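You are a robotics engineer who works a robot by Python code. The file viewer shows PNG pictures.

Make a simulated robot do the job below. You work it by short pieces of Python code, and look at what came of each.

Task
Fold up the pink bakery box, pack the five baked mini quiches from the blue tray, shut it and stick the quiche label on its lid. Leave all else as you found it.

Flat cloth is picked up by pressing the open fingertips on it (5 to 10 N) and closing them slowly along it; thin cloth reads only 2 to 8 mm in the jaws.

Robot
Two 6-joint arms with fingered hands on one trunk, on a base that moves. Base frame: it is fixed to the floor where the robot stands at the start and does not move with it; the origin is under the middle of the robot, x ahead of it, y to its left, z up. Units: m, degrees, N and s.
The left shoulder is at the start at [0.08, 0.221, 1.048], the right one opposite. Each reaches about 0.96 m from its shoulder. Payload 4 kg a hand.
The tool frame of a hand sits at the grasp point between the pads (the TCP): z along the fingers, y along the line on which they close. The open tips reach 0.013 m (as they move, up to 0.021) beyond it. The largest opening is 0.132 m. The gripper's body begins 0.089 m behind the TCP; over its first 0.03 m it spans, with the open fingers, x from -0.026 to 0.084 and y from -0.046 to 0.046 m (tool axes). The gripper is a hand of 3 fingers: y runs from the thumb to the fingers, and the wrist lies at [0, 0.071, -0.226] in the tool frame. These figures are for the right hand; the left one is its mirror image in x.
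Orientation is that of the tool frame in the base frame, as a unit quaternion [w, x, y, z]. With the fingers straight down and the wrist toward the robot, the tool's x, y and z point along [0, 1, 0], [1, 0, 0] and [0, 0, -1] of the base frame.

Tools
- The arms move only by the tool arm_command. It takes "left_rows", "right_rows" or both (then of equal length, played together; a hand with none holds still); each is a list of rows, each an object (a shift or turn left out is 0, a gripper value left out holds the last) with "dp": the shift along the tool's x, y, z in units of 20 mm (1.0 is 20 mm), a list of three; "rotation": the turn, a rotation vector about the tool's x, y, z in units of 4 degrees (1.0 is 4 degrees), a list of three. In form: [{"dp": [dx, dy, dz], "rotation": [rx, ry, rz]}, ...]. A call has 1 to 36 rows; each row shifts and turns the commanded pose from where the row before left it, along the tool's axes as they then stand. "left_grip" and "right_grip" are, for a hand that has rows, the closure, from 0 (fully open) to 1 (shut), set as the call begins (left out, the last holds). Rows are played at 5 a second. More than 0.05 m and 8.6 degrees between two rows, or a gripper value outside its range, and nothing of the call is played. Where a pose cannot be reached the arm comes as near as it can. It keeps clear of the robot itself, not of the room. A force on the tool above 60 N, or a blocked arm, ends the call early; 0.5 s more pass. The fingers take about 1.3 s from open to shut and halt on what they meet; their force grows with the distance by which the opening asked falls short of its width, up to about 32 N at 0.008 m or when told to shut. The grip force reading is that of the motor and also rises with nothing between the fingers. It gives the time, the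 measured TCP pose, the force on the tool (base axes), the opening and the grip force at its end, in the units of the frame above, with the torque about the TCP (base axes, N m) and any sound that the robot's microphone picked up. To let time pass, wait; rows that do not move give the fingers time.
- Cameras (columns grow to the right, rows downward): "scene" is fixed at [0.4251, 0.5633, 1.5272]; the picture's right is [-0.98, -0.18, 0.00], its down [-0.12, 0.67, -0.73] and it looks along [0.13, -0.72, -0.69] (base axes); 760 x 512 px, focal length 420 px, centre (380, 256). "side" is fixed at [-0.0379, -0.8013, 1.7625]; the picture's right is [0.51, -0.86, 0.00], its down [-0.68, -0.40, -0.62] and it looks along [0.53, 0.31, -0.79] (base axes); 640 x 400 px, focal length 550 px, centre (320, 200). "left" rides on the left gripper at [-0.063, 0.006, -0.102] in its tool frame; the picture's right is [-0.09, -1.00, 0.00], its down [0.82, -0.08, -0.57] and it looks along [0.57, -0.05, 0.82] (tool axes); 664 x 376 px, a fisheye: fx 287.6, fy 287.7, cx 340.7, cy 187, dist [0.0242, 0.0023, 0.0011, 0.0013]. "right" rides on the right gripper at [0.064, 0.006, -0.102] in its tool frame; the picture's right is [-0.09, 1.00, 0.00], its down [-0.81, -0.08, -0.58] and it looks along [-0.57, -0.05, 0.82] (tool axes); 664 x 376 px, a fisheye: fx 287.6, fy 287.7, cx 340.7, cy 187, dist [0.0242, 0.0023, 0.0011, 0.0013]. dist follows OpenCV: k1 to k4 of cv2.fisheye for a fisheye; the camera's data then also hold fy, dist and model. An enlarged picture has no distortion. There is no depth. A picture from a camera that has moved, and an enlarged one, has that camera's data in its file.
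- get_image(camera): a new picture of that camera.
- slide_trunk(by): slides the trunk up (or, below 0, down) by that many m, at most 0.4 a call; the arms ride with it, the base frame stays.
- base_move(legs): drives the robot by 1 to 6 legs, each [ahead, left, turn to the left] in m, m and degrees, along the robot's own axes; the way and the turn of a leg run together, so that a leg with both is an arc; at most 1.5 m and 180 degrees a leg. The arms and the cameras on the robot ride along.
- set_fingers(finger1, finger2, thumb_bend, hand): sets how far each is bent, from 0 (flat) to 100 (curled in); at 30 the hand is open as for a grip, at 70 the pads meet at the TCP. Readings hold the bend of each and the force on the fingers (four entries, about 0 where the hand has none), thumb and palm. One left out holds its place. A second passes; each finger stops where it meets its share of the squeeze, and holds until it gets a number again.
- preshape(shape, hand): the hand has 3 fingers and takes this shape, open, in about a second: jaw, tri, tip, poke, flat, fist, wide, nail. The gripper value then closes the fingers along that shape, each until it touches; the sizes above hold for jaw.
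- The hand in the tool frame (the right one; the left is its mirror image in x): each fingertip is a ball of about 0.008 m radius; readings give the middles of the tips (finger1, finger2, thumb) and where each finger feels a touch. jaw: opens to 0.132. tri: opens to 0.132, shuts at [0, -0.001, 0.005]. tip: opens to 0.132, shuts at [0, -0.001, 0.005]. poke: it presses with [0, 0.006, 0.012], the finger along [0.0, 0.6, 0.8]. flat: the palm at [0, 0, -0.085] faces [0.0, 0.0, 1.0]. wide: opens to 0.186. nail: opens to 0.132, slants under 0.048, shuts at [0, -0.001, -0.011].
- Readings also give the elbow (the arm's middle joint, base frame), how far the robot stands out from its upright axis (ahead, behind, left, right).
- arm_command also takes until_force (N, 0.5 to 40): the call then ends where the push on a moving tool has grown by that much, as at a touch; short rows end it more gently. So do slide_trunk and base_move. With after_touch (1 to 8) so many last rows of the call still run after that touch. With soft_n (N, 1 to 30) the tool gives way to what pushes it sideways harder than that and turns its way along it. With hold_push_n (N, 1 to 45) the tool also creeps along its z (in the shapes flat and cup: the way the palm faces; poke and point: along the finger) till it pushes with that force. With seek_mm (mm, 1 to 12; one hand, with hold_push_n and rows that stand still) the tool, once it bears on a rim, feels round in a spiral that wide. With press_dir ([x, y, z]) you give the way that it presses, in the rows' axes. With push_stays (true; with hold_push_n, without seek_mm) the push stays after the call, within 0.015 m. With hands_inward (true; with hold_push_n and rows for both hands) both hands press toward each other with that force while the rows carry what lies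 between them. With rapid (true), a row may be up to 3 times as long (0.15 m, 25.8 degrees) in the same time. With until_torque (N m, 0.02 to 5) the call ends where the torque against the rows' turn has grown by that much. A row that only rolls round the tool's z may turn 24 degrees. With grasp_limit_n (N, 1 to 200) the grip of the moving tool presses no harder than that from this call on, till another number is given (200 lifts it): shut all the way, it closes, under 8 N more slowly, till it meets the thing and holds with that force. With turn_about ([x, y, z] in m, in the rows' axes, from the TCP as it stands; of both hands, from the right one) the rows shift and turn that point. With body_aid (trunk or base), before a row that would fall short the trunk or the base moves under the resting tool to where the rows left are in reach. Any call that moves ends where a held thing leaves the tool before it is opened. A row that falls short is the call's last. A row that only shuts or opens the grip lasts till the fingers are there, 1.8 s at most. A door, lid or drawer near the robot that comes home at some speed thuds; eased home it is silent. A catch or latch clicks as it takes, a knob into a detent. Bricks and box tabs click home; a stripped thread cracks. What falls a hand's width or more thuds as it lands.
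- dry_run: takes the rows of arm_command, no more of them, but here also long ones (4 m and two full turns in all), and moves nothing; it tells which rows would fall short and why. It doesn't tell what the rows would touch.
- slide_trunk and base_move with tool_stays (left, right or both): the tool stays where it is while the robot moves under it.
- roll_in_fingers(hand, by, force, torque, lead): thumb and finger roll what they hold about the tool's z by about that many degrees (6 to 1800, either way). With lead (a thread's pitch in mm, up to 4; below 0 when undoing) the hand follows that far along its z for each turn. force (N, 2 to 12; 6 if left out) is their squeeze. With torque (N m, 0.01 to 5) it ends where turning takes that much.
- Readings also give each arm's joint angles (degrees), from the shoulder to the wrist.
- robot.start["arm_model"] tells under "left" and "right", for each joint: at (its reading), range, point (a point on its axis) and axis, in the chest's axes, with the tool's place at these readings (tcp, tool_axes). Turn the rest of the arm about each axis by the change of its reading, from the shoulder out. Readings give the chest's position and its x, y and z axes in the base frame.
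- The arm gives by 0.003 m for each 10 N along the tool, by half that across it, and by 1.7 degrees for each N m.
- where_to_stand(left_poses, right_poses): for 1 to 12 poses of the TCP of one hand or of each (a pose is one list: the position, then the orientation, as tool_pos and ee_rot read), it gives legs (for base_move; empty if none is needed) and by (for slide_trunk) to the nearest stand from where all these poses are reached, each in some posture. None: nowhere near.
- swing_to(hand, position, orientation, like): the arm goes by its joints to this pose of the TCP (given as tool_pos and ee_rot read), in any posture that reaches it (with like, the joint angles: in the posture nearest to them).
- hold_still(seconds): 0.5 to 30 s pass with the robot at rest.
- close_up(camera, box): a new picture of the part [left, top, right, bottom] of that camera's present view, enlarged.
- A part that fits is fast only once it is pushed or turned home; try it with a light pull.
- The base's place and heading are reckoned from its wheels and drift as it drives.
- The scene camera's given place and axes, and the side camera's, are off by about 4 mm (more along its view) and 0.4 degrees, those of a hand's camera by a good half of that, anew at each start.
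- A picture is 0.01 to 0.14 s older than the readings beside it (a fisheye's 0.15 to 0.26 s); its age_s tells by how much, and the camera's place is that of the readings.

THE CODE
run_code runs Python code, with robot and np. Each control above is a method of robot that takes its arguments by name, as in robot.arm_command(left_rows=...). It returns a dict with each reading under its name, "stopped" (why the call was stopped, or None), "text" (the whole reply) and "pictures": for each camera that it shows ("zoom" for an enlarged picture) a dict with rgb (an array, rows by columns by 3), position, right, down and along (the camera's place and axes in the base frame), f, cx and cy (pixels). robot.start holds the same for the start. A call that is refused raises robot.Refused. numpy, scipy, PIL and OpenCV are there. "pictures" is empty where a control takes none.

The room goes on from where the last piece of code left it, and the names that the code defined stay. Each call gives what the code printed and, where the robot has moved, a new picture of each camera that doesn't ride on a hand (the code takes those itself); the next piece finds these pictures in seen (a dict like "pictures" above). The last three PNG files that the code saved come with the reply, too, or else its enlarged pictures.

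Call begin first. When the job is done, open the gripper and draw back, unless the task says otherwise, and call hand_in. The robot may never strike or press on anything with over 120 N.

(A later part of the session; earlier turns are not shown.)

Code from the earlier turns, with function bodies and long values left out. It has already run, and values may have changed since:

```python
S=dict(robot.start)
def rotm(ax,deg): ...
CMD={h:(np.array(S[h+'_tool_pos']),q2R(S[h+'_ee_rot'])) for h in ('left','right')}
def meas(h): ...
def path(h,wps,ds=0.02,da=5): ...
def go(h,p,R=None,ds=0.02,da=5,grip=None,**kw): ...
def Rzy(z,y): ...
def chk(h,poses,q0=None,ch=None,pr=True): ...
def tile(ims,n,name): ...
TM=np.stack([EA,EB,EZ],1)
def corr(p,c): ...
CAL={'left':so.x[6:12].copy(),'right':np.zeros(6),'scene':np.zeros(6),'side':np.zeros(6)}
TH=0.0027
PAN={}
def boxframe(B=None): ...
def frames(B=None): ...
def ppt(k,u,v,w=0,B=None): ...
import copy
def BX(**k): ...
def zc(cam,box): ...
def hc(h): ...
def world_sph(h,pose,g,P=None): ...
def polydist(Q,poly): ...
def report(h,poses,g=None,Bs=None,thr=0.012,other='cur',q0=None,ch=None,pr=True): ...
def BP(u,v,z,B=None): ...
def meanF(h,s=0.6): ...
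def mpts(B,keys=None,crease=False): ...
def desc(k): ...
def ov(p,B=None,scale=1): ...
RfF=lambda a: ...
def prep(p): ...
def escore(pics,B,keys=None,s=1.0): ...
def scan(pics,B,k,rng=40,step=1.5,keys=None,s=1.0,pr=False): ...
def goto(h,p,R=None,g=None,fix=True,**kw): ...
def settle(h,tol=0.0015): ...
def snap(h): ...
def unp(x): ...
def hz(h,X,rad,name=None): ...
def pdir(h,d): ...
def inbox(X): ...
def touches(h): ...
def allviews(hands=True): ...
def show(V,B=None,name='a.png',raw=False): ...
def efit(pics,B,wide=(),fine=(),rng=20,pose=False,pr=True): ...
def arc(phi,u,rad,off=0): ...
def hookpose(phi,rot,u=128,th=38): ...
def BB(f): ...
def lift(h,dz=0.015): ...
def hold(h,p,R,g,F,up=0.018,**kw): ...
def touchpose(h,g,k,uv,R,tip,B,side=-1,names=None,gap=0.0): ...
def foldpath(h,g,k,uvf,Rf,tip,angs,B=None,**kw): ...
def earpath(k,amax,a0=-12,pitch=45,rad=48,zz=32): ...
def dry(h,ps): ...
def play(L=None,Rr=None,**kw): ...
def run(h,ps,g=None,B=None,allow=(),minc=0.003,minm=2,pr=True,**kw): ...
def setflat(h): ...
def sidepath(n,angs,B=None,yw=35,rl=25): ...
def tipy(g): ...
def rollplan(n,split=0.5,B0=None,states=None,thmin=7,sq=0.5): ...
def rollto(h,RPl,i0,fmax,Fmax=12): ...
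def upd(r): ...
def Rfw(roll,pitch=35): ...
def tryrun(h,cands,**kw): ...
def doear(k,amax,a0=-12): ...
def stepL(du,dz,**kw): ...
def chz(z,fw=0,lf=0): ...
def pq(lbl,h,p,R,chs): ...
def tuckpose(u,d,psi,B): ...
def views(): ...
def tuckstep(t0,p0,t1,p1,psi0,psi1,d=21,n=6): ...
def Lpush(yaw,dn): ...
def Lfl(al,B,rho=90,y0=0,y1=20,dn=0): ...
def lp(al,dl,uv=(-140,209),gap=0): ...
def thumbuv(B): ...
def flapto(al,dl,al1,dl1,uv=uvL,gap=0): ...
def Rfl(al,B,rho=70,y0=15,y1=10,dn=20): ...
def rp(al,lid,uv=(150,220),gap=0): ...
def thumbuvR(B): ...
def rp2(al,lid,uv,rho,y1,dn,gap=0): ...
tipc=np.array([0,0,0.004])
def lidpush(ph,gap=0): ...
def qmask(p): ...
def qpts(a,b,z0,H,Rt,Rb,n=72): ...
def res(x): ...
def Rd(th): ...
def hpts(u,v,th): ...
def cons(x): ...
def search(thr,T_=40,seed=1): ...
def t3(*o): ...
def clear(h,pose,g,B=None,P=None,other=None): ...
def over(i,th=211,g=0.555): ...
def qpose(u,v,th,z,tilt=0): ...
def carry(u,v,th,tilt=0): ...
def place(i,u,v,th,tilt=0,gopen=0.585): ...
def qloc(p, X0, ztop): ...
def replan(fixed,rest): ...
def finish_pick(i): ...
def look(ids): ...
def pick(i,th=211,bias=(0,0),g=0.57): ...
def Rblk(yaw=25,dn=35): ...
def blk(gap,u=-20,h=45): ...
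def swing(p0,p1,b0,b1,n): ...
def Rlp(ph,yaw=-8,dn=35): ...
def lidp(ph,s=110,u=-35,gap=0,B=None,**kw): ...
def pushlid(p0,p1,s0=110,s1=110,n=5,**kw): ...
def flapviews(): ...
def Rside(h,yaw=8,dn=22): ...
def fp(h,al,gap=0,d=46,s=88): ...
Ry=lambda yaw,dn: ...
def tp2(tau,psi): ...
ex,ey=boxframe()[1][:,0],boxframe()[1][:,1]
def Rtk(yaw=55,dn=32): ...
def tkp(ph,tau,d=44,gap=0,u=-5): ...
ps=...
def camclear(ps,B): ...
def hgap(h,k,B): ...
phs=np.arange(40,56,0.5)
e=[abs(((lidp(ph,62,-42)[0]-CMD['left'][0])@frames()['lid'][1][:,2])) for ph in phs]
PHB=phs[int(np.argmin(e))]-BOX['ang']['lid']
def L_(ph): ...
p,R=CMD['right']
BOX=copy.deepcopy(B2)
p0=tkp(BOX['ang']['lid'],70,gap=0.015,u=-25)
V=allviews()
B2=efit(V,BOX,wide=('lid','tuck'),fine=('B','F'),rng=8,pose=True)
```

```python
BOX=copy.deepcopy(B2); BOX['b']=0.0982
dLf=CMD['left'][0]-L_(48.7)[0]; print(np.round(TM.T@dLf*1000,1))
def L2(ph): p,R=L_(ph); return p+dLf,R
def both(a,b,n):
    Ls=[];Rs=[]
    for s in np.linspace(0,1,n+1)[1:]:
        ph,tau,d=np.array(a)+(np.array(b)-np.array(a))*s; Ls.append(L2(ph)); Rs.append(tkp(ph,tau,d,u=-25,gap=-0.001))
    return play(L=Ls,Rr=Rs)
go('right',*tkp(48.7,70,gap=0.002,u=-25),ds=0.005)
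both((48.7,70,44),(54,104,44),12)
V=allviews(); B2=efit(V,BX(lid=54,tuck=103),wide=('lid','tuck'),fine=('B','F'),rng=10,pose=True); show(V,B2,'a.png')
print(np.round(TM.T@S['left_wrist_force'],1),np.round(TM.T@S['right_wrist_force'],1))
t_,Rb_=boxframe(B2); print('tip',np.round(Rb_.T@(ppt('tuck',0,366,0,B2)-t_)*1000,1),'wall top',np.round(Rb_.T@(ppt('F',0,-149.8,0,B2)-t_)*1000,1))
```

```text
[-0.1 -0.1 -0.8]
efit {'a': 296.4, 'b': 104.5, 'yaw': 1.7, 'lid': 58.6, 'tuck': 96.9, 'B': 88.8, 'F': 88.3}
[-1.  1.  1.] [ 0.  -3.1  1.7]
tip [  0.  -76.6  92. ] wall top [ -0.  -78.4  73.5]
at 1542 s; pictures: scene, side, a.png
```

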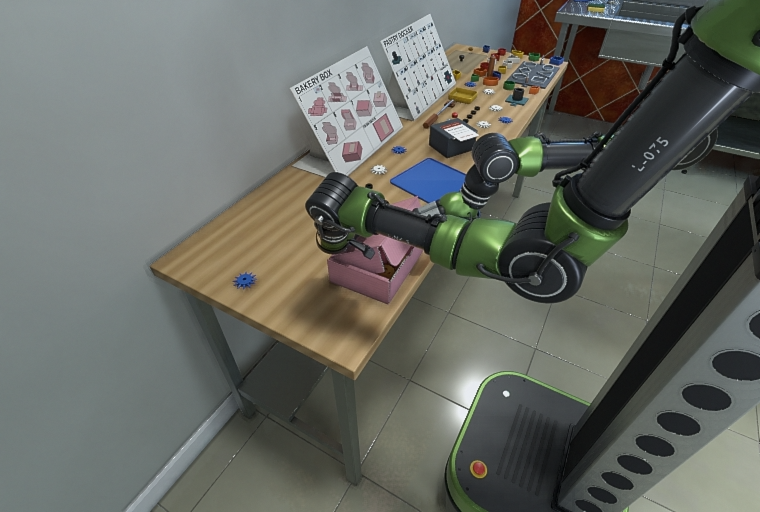

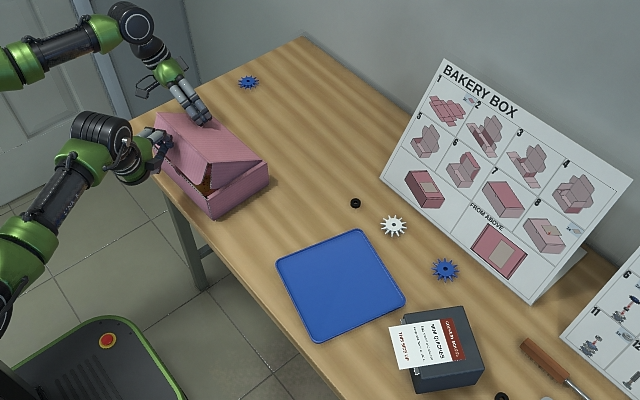

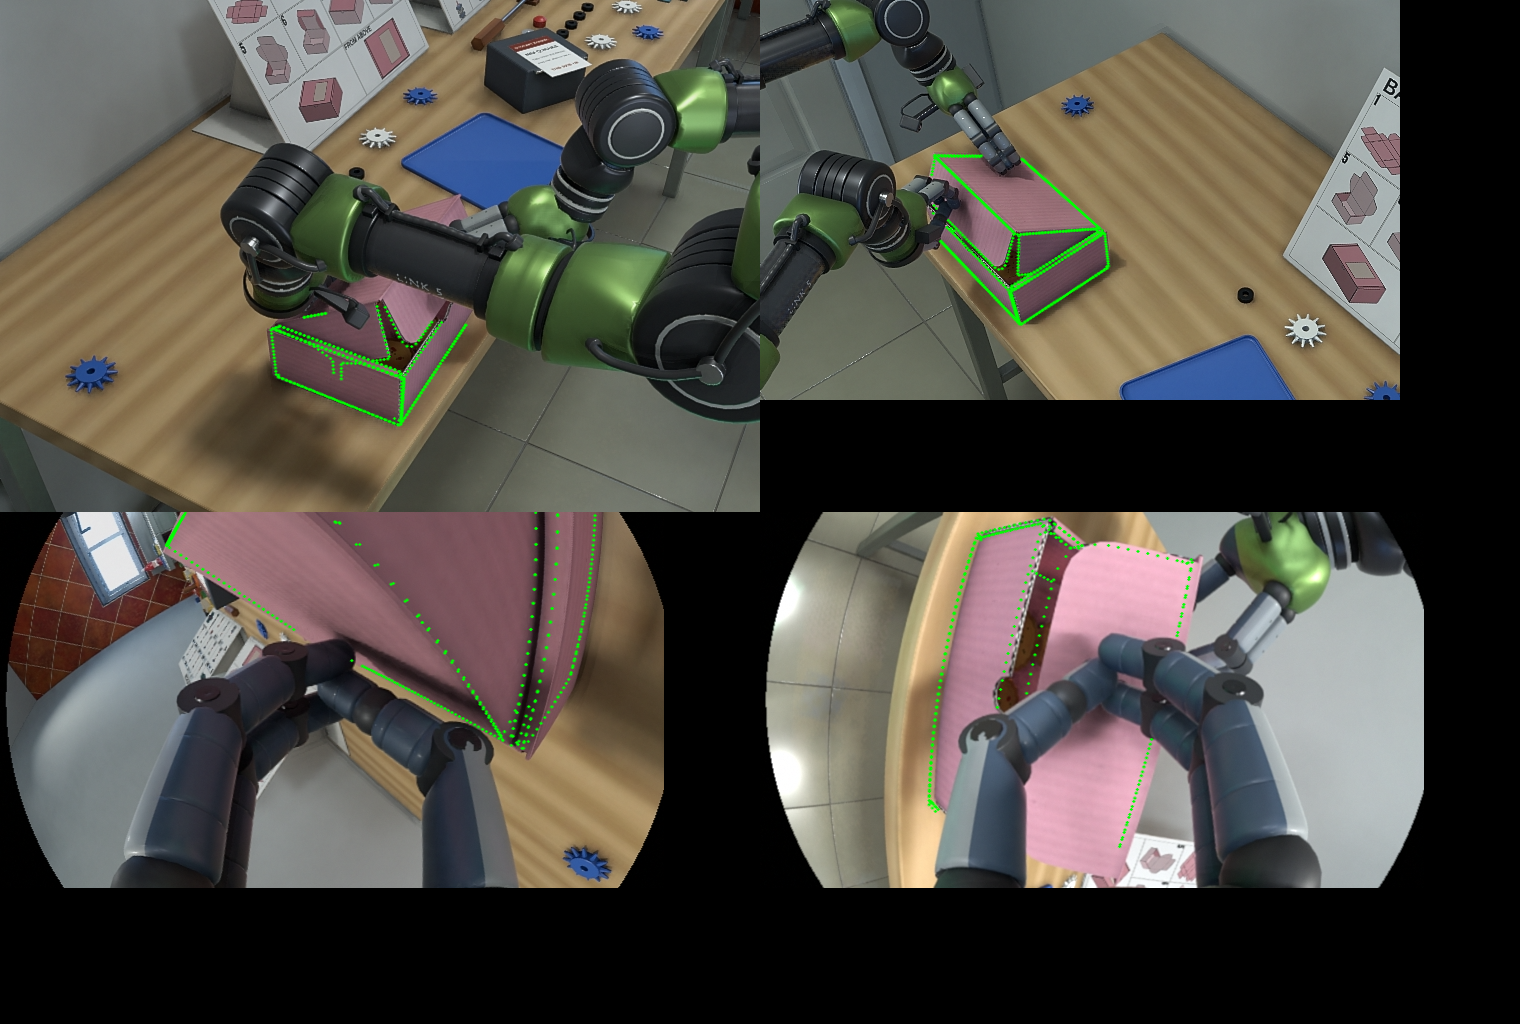

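```python
BOX=copy.deepcopy(B2); BOX['a']=0.2952
nl=frames()['lid'][1][:,2]; offL=float((CMD['left'][0]-lidp(58.6,62,-42)[0])@nl); print('left offset mm',offL*1000, hgap('left','lid',BOX))
def L3(ph,s): return lidp(ph,s,-42,gap=-0.0025)
ps=path('left',[L3(58,50),L3(58,40),L3(58.5,32)],ds=0.005); report('left',ps,1.0,BOX)
run('left',ps,1.0,allow=('lid','dL','B','TL','SL','IL','eBL'),pr=False); print(meanF('left'),meanF('right'))
V=allviews(); B2=efit(V,BOX,wide=('lid','tuck'),fine=('B','F'),rng=8,pose=True)
def rel(B):
    t_,Rb_=boxframe(B); print('tip',np.round(Rb_.T@(ppt('tuck',0,366,0,B)-t_)*1000,1),'wall top',np.round(Rb_.T@(ppt('F',0,-149.8,0,B)-t_)*1000,1))
rel(B2)
BOX=copy.deepcopy(B2); ph,tau=BOX['ang']['lid'],BOX['ang']['tuck']
t_,Rk_=frames()['tuck']; l=Rk_.T@(meas('right')[0]+meas('right')[1]@tipc-t_)*1000; dcur=l[1]-298; print('finger on tuck',np.round(l,1),hgap('right','tuck',BOX))
dR_=CMD['right'][0]-tkp(ph,tau,dcur,u=l[0])[0]; print(np.round(TM.T@dR_*1000,1))
ps=[(lambda q:(q[0]+dR_,CMD['right'][1]))(tkp(ph,tau+(105-tau)*s,dcur,u=l[0])) for s in np.linspace(0,1,5)[1:]]
play(Rr=ps)
V=allviews(); B2=efit(V,BX(tuck=105),wide=('lid','tuck'),fine=('B','F'),rng=8,pose=True); rel(B2)
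print(np.round(TM.T@S['left_wrist_force'],1),np.round(TM.T@S['right_wrist_force'],1))
tile([zc('side',[150,120,280,225])['rgb'],zc('scene',[350,230,430,305])['rgb'],ov(V[3],B2),ov(V[1],B2)],2,'a.png')
```

```text
left offset mm -2.6237751563802276 (0.0017762696541548128, 'f1_tip')
left worst margin 44.1 end q [  -2.   14.   69.   15.  -66. -101.] min elbow z 1.161 min wrist z 1.091 min|q5| 66
   n=7 maxdq=2 near: {'lid': '-2 f1_tip @6', 'dL': '5 th_0 @6'}
(array([-0.1,  1.2,  7.2]), [0.0, 0.0, 0.1, 0.0, 0.1, 0.1]) (array([-0.7, -3.1,  0.3]), [0.0, 5.9, 0.0, 0.1, 0.0, 0.0])
efit {'a': 295.1, 'b': 106.9, 'yaw': 2.3, 'lid': 62.3, 'tuck': 89.0, 'B': 88.3, 'F': 86.5}
tip [  0.  -85.2  87.4] wall top [  0.  -80.8  73.4]
finger on tuck [-25.5 324.5 -18.3] (0.003323785244129076, 'f2_tip')
[-1.1 -0.5  0.1]
efit {'a': 293.9, 'b': 108.4, 'yaw': 2.9, 'lid': 66.1, 'tuck': 96.6, 'B': 88.0, 'F': 87.9}
tip [  0.  -76.9  74.1] wall top [ -0.  -79.   73.5]
[1.  1.9 3.1] [ 1.  -4.6  1.8]
at 1547 s; pictures: scene, side, a.png
```

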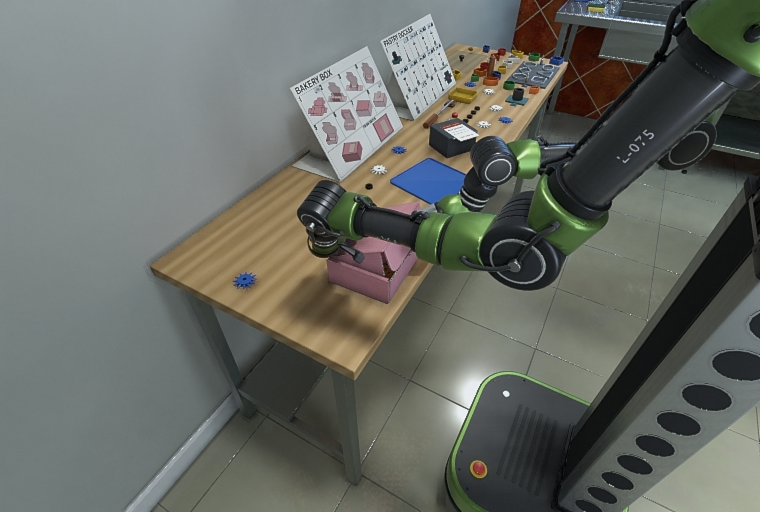

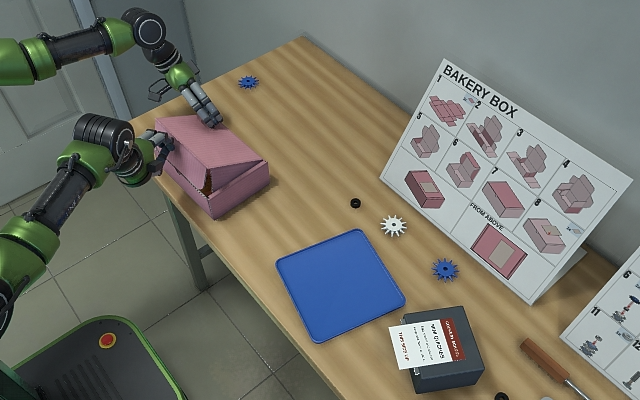

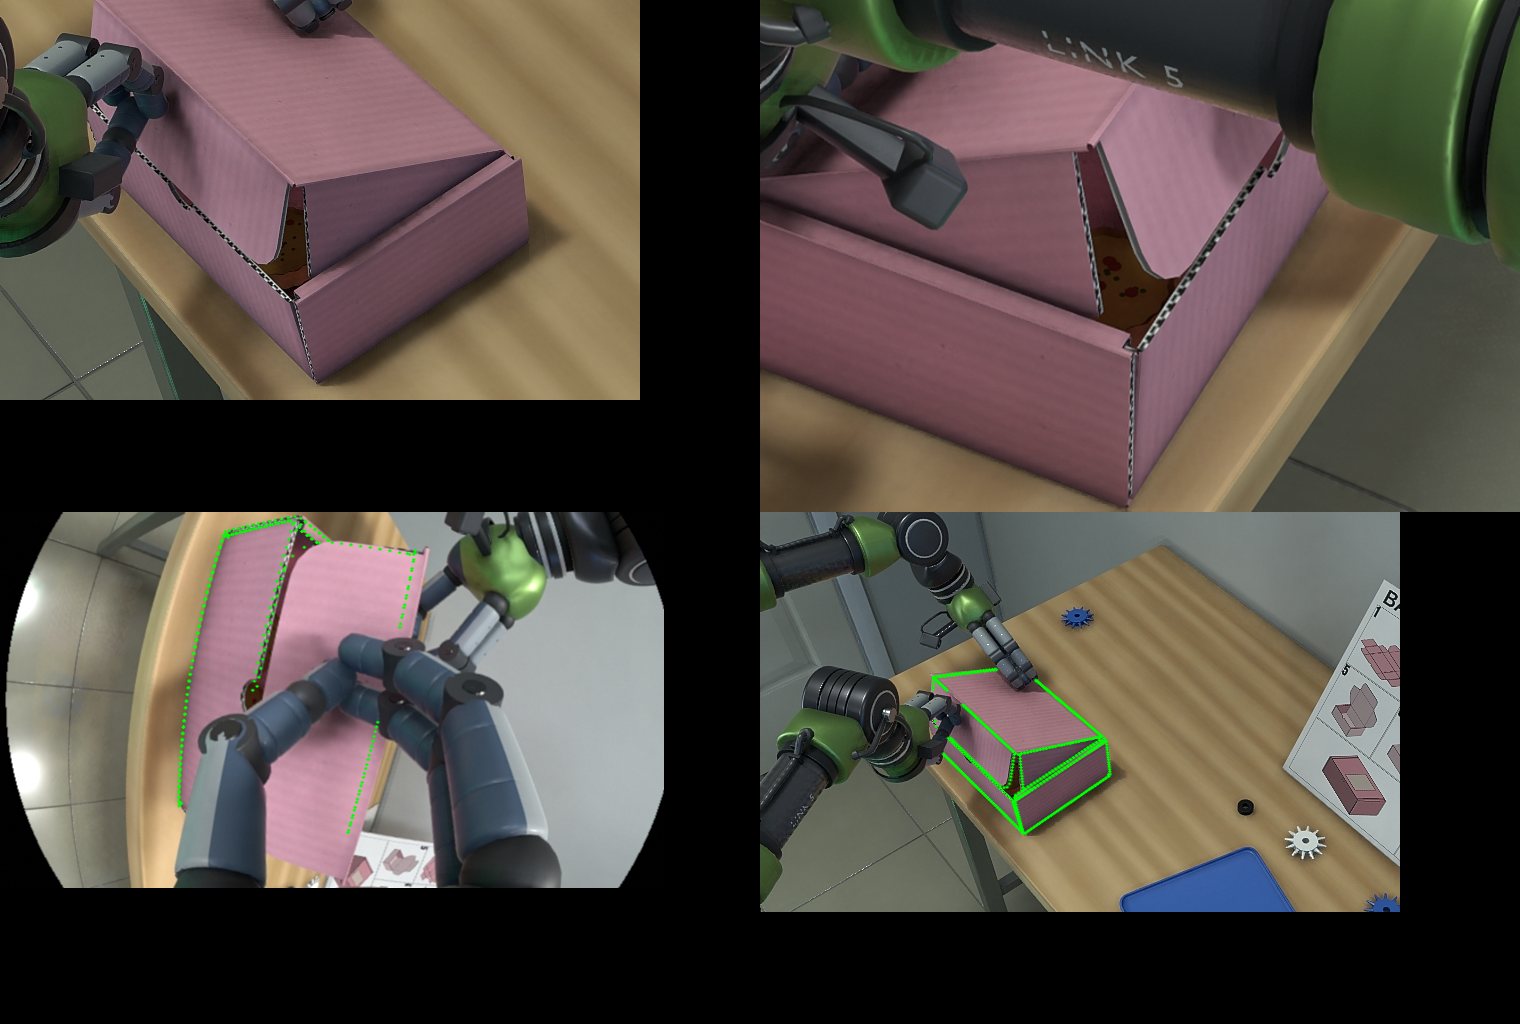

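```python
ey=boxframe(B2)[1][:,1]
go('right',CMD['right'][0]+ey*0.0035+[0,0,0.0005],ds=0.002)
V=allviews(); B2=efit(V,B2,wide=('lid','tuck'),fine=('B','F'),rng=6,pose=True); rel(B2)
print(np.round(TM.T@S['left_wrist_force'],1),np.round(TM.T@S['right_wrist_force'],1))
zr=corr(robot.close_up(camera='right',box=[220,0,380,200])['pictures']['zoom'],CAL['right'])
tile([zc('side',[160,150,235,215])['rgb'],zc('scene',[370,240,420,290])['rgb'],zr['rgb'],hc('left')['rgb']],2,'a.png')
```

```text
efit {'a': 293.2, 'b': 109.9, 'yaw': 3.2, 'lid': 65.3, 'tuck': 97.3, 'B': 88.4, 'F': 87.0}
tip [ -0.  -76.7  75. ] wall top [  0.  -80.2  73.4]
[-1.   1.9  5.1] [ 0.5 -5.9  1.2]
at 1548 s; pictures: scene, side, a.png
```

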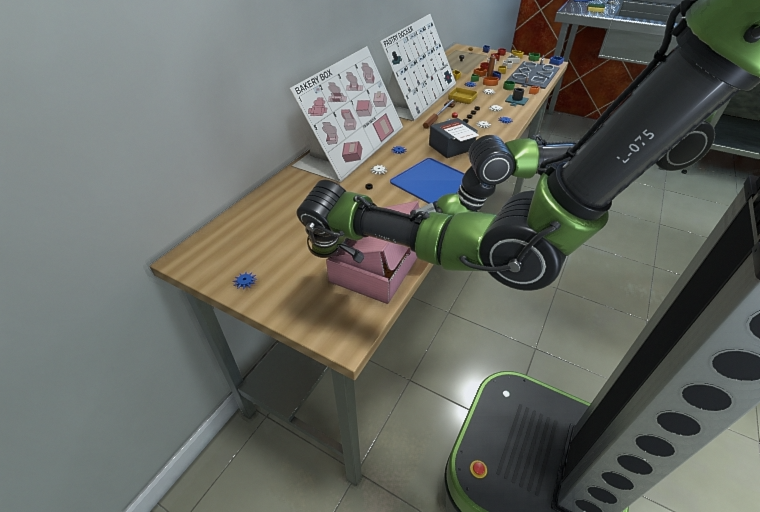

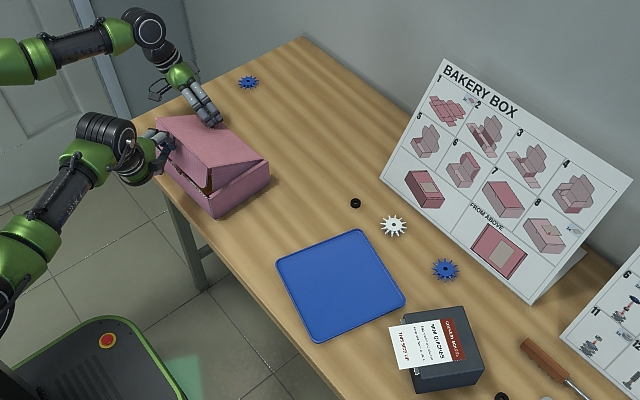

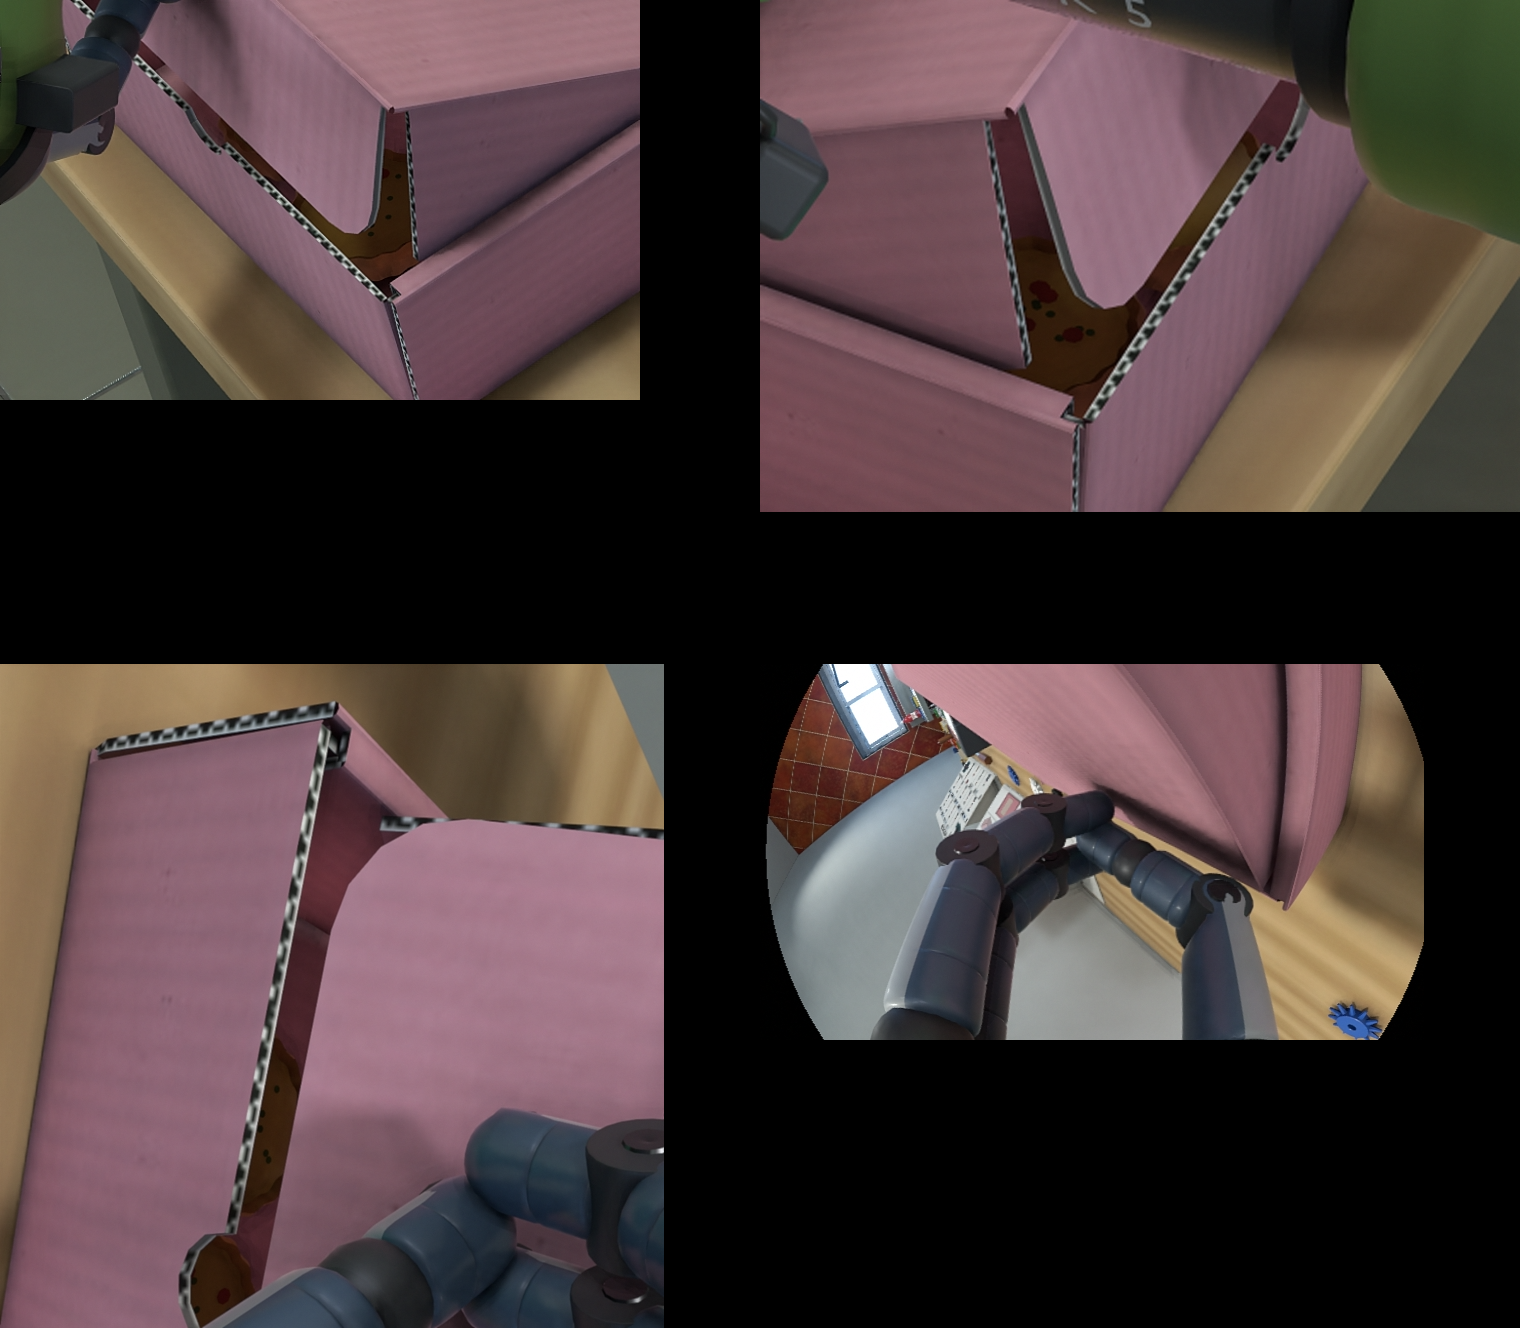

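```python
BOX=copy.deepcopy(B2); hp=ppt('B',0,149.7); ax=boxframe()[1][:,0]
def rot_about(p,deg): return hp+rotm(ax,deg)@(p-hp)
pL,RL=CMD['left']; pR_,RR=CMD['right']
ds_=np.linspace(0,8,7)[1:]
play(L=[(rot_about(pL,d),RL) for d in ds_],Rr=[(rot_about(pR_,d),RR) for d in ds_])
print(np.round(TM.T@S['left_wrist_force'],1),np.round(TM.T@S['right_wrist_force'],1))
V=allviews(); B2=efit(V,BX(lid=BOX['ang']['lid']+8),wide=('lid',),fine=('B','F','tuck'),rng=6,pose=True); rel(B2)
tile([zc('side',[150,120,280,225])['rgb'],zc('scene',[350,230,430,305])['rgb'],V[3]['rgb']],2,'a.png')
```

```text
[-1.2  1.8  2.2] [ 0.7 -2.9  0.1]
efit {'a': 294.0, 'b': 111.5, 'yaw': 3.4, 'lid': 67.3, 'B': 88.4, 'F': 88.1, 'tuck': 97.6}
tip [  0.  -76.4  69.4] wall top [  0.  -78.8  73.5]
at 1551 s; pictures: scene, side, a.png
```

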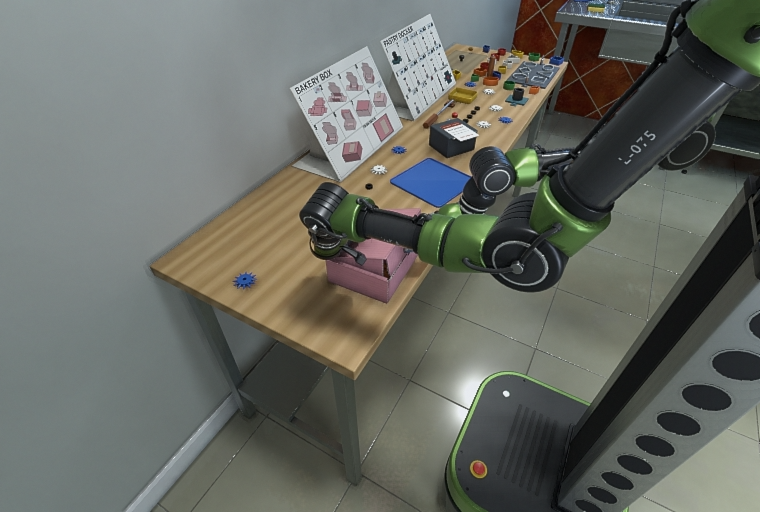

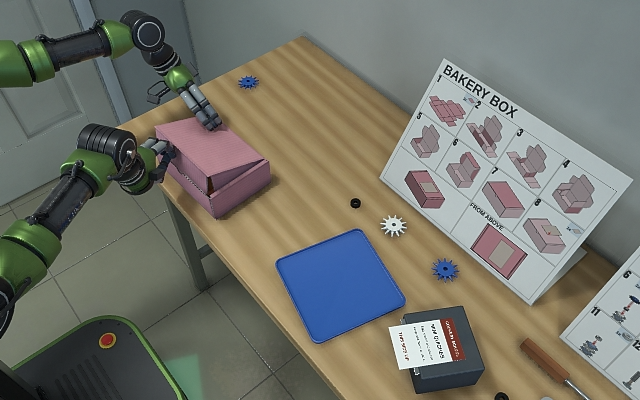

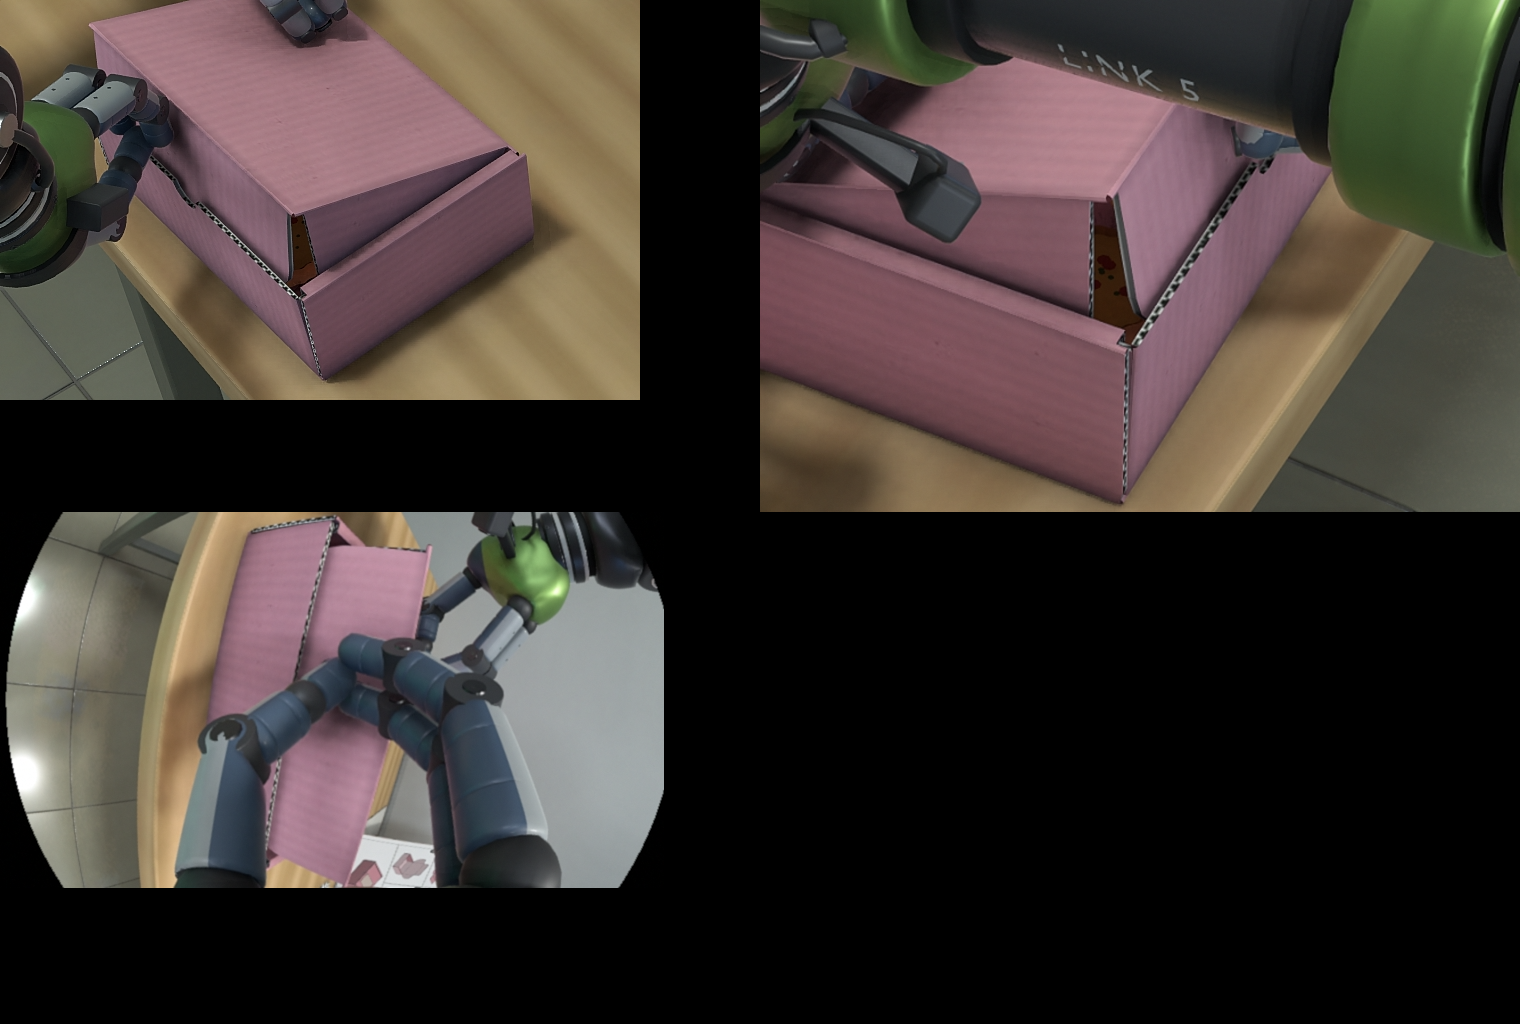

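```python
pL,RL=CMD['left']; pR_,RR=CMD['right']
play(L=[(pL+[0,0,-0.0025*s],RL) for s in(0.33,0.66,1,1)],Rr=[(pR_+[0,0,-0.003*s],RR) for s in(0.33,0.66,1,1)])
print(np.round(TM.T@S['left_wrist_force'],1),np.round(TM.T@S['right_wrist_force'],1))
p,R=CMD['right']; play(Rr=path('right',[(p-ey*0.012+[0,0,0.002],R)],ds=0.003)+path('right',[(p-ey*0.012+[0,0,0.002],R)],ds=1)[-1:])
play(Rr=path('right',[(p-ey*0.035+[0,0,0.04],R)],ds=0.015))
print(meanF('left'))
V=allviews(); B2=efit(V,BX(lid=73,tuck=97,a=B2['a'],b=B2['b'],yaw=B2['yaw']),wide=('lid',),fine=('B','F','tuck'),rng=7,pose=True); rel(B2)
tile([zc('side',[150,120,280,225])['rgb'],zc('scene',[350,230,430,305])['rgb'],ov(V[3],B2),ov(V[1],B2)],2,'a.png')
```

```text
[-0.8  2.8  5.6] [ 0.1 -4.7  0.1]
(array([-1.5,  1.1,  3.8]), [6.8, 0.0, 0.0, 0.0, 0.0, 0.0])
efit {'a': 293.3, 'b': 110.5, 'yaw': 4.4, 'lid': 70.6, 'B': 87.6, 'F': 92.0, 'tuck': 103.6}
tip [ -0.  -68.1  61.1] wall top [  0.  -73.8  73.5]
at 1555 s; pictures: scene, side, a.png
```

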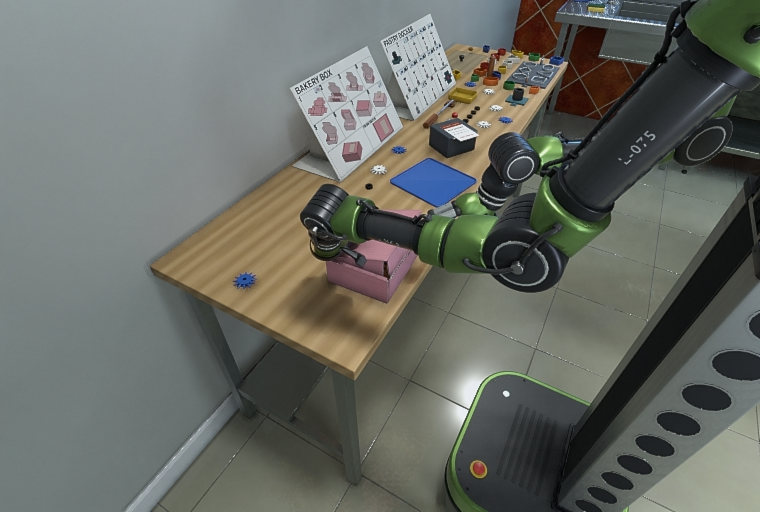

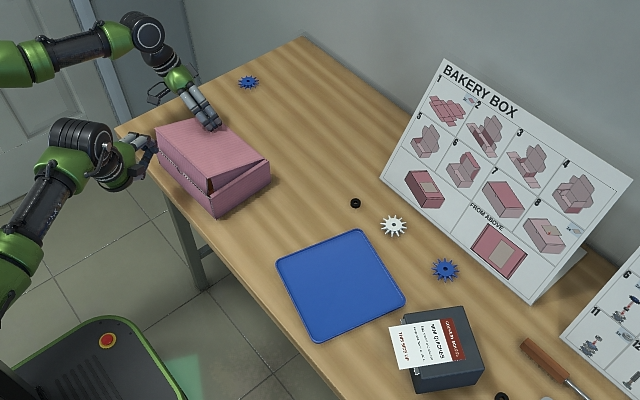

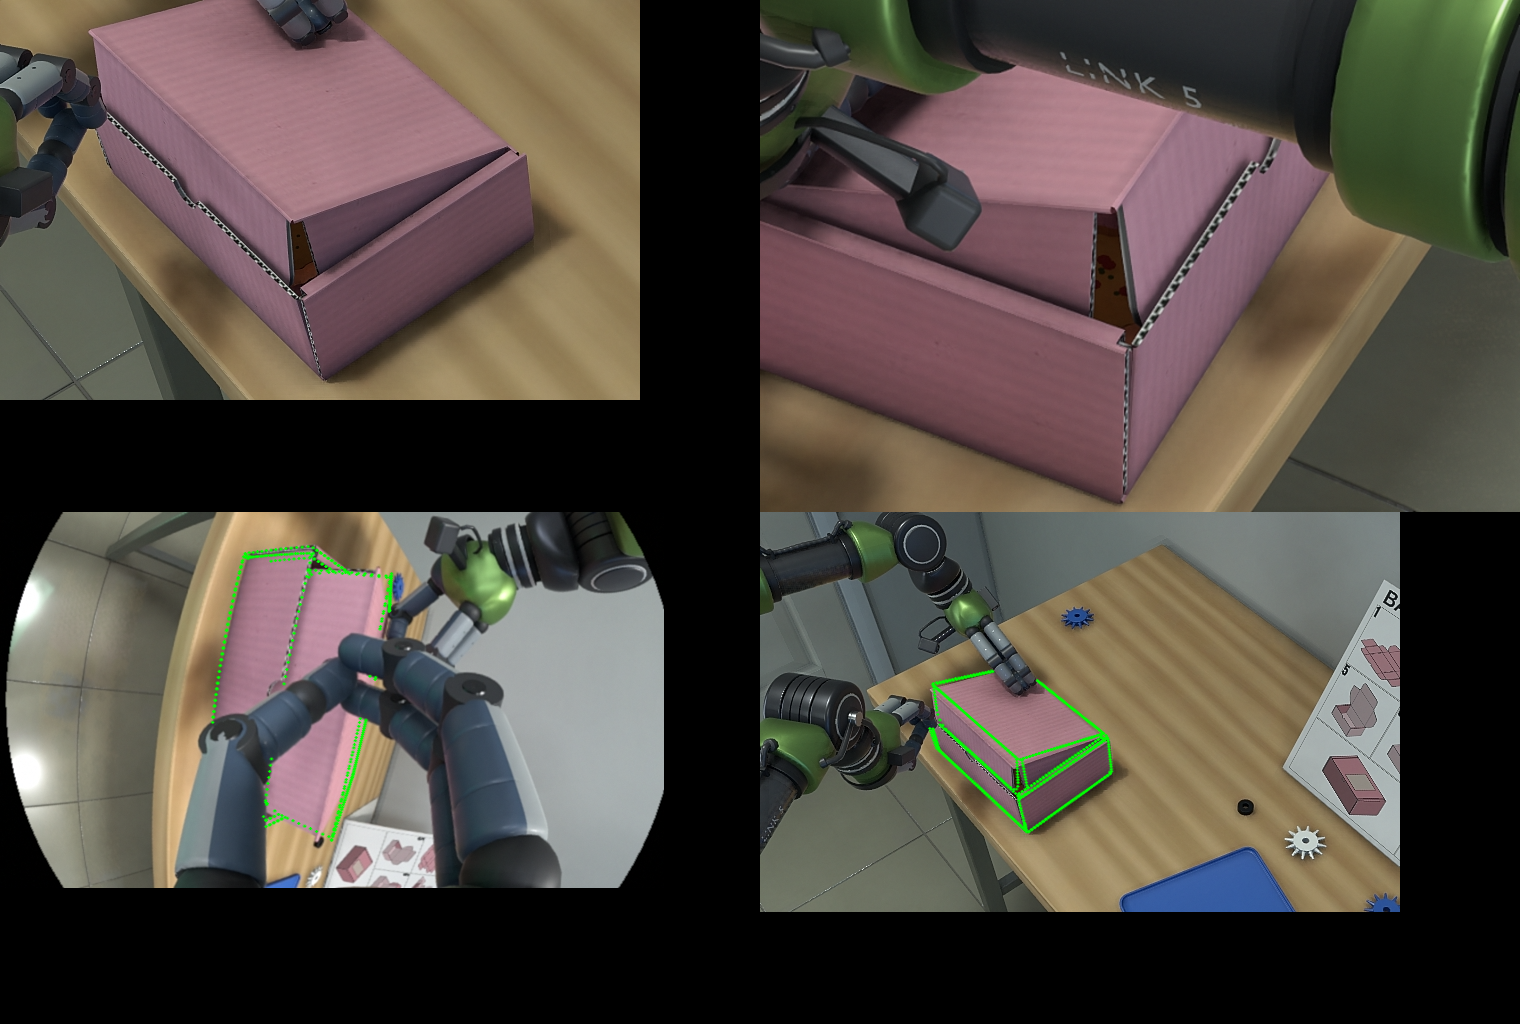

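```python
BOX=BX(lid=71,tuck=97,F=87.5,B=88.3,a=0.2938,b=0.111,yaw=3.6)
Rq=Rtk(55,55)
def Rl_(ph,gap=0): return touchpose('right',1.0,'lid',(5,149.7+130),Rq,tipc,BX(lid=ph,tuck=90),gap=gap)
p0=Rl_(71,0.012)
run('right',path('right',[(BP(0,-95,160),Rtk(55,45)),p0],ds=0.02),1.0,pr=True)
r=run('right',path('right',[Rl_(ph) for ph in(71,75,79,83,87,90)],ds=0.004),1.0,BX(lid=90,tuck=90),allow=('lid','tuck','F','dL','dR'),pr=False,until_force=4)
print(r['stopped'],inbox(meas('right')[0]),meanF('right'),meanF('left'))
V=allviews(); B2=efit(V,BX(lid=89,tuck=90),wide=('lid',),fine=('B','F'),rng=7,pose=True); rel(B2)
tile([zc('side',[150,120,280,225])['rgb'],zc('scene',[330,215,440,305])['rgb'],ov(V[3],B2),ov(V[2],B2)],2,'a.png')
```

```text
right worst margin 10.6 end q [ -27.    5.   95.   -1. -104.  -12.] min elbow z 1.147 min wrist z 1.142 min|q5| 81
   n=7 maxdq=7 near: {'lid': '10 th_tip @5', 'tuck': '10 th_tip @5'}
None [  7.  -53.8  92.5] (array([-0.4, -0.3,  1.1]), [0.1, 0.0, 0.0, 0.0, 0.0, 0.0]) (array([-0.6,  0.7, -0.2]), [0.1, 0.0, 0.0, 0.1, 0.1, 0.0])
efit {'a': 293.5, 'b': 109.2, 'yaw': 3.7, 'lid': 85.7, 'B': 92.4, 'F': 89.9}
tip [  0.  -77.3  10.5] wall top [ -0.  -76.5  73.5]
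at 1563 s; pictures: scene, side, a.png
```

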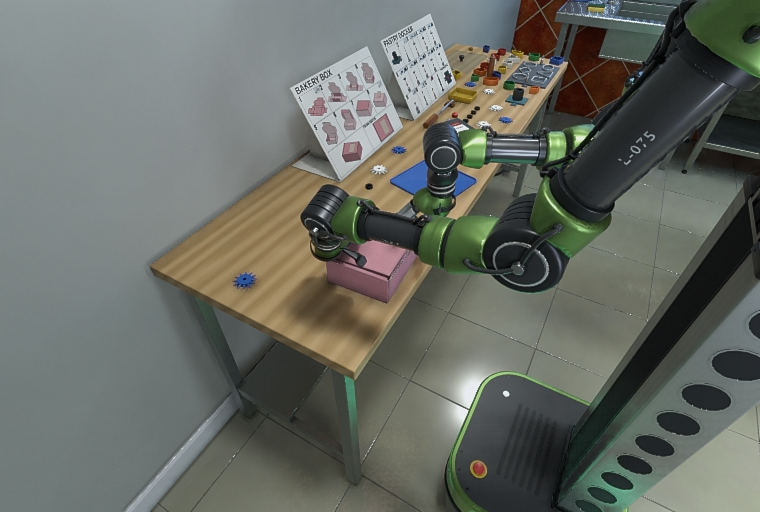

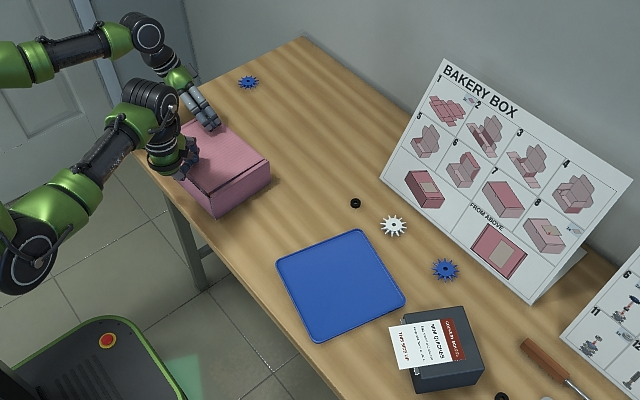

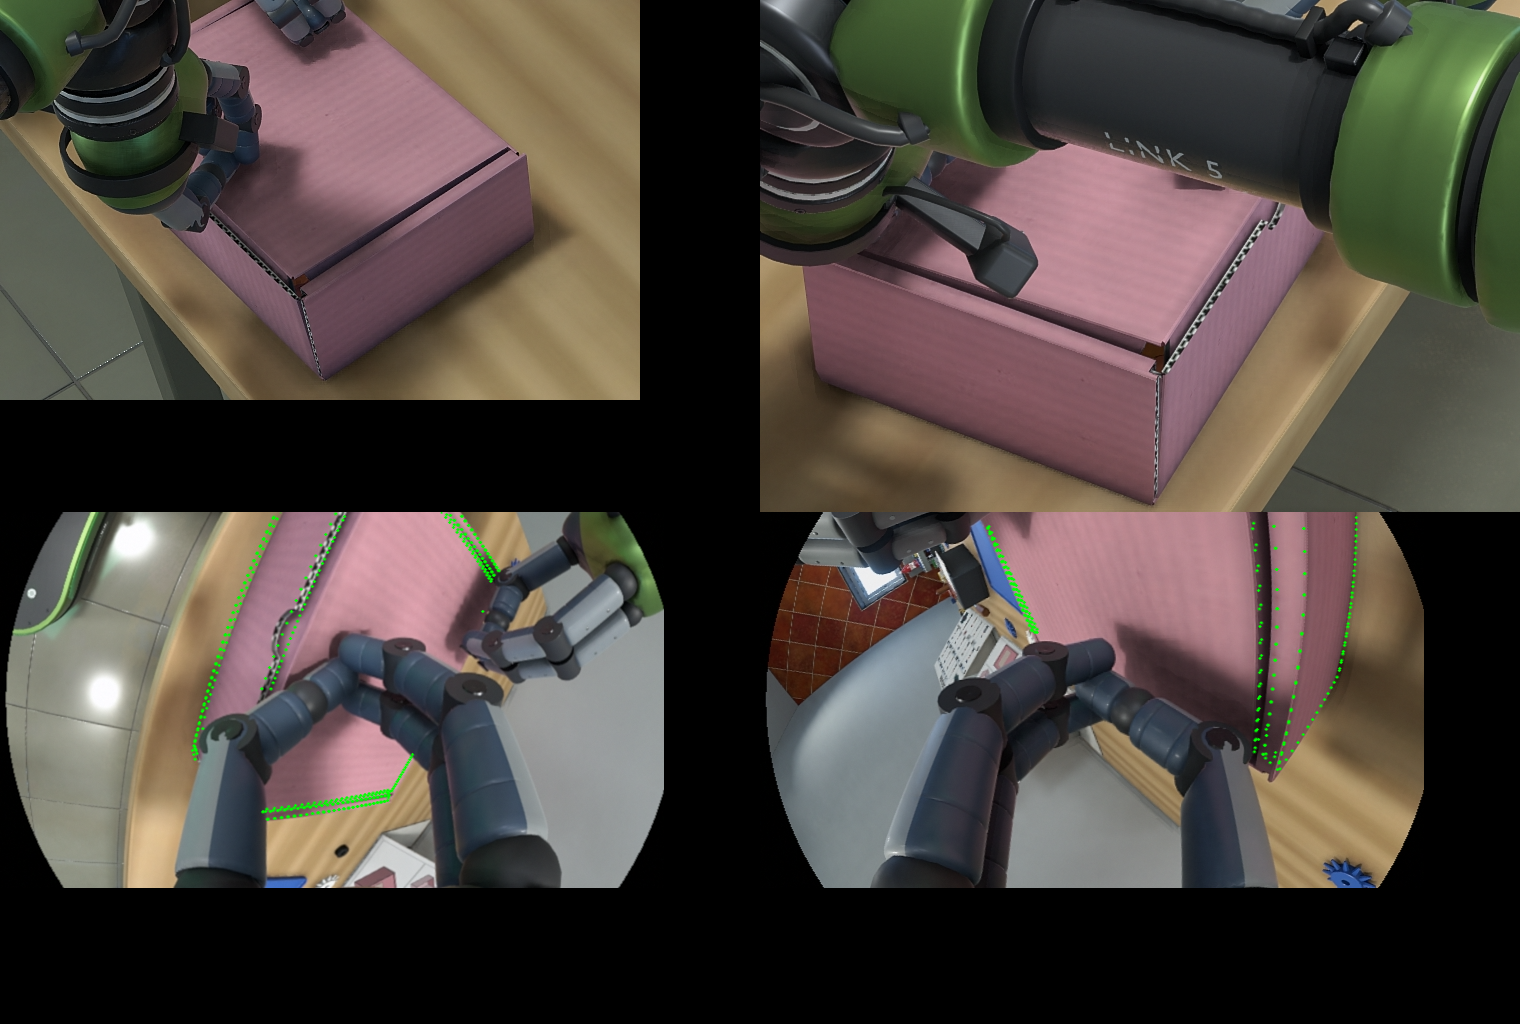

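```python
p,R=CMD['left']; run('left',path('left',[(p+[0,0,0.03]-ex*0.01,R),(p+[0,0,0.05]-ex*0.12,R)]),1.0,BX(lid=89,tuck=90),pr=False,allow=('lid',))
for i in range(7):
    r=go('right',CMD['right'][0]-[0,0,0.0015],ds=0.00075,until_force=3)
    F=meanF('right',0.5); print(inbox(meas('right')[0]),F,r['stopped'] is not None, hgap('right','lid',BX(lid=91.7,tuck=90)))
    if F[0][2]>3.5 or r['stopped']: break
tile([zc('side',[150,120,280,225])['rgb'],zc('scene',[320,205,440,305])['rgb'],hc('right')['rgb'],hc('left')['rgb']],2,'a.png')
```

```text
[  6.4 -53.3  90.4] (array([-0.5,  0.9,  0.4]), [0.0, 0.0, 0.0, 0.1, 0.0, 0.1]) False (0.003689784308267358, 'th_tip')
[  7.1 -52.5  89.4] (array([-0.3, -0. ,  0.5]), [0.1, 0.0, 0.0, 0.0, 0.1, 0.0]) False (0.002689784308267357, 'th_tip')
[  7.  -53.6  88.8] (array([-0.1, -0.9,  1.7]), [0.0, 0.0, 0.0, 0.0, 0.1, 0.0]) False (0.002089784308267312, 'th_tip')
[  7.8 -53.5  86.4] (array([-0.3, -0.4,  0.8]), [0.1, 0.0, 0.1, 0.0, 0.0, 0.1]) False (-0.00031021569173264726, 'th_tip')
[  7.2 -54.   85.2] (array([ 0. , -0.1,  1.1]), [0.1, 0.0, 0.0, 0.1, 0.1, 0.1]) False (-0.0015102156917326261, 'th_tip')
[  6.5 -53.4  83.1] (array([-0.1, -1.2,  0.8]), [0.1, 0.0, 0.0, 0.1, 0.0, 0.1]) False (-0.003610215691732617, 'th_tip')
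[  7.5 -54.   83.6] (array([-0.9, -0.8,  2.7]), [0.1, 0.0, 0.1, 0.0, 0.0, 0.0]) False (-0.003110215691732672, 'th_tip')
at 1573 s; pictures: scene, side, a.png
```

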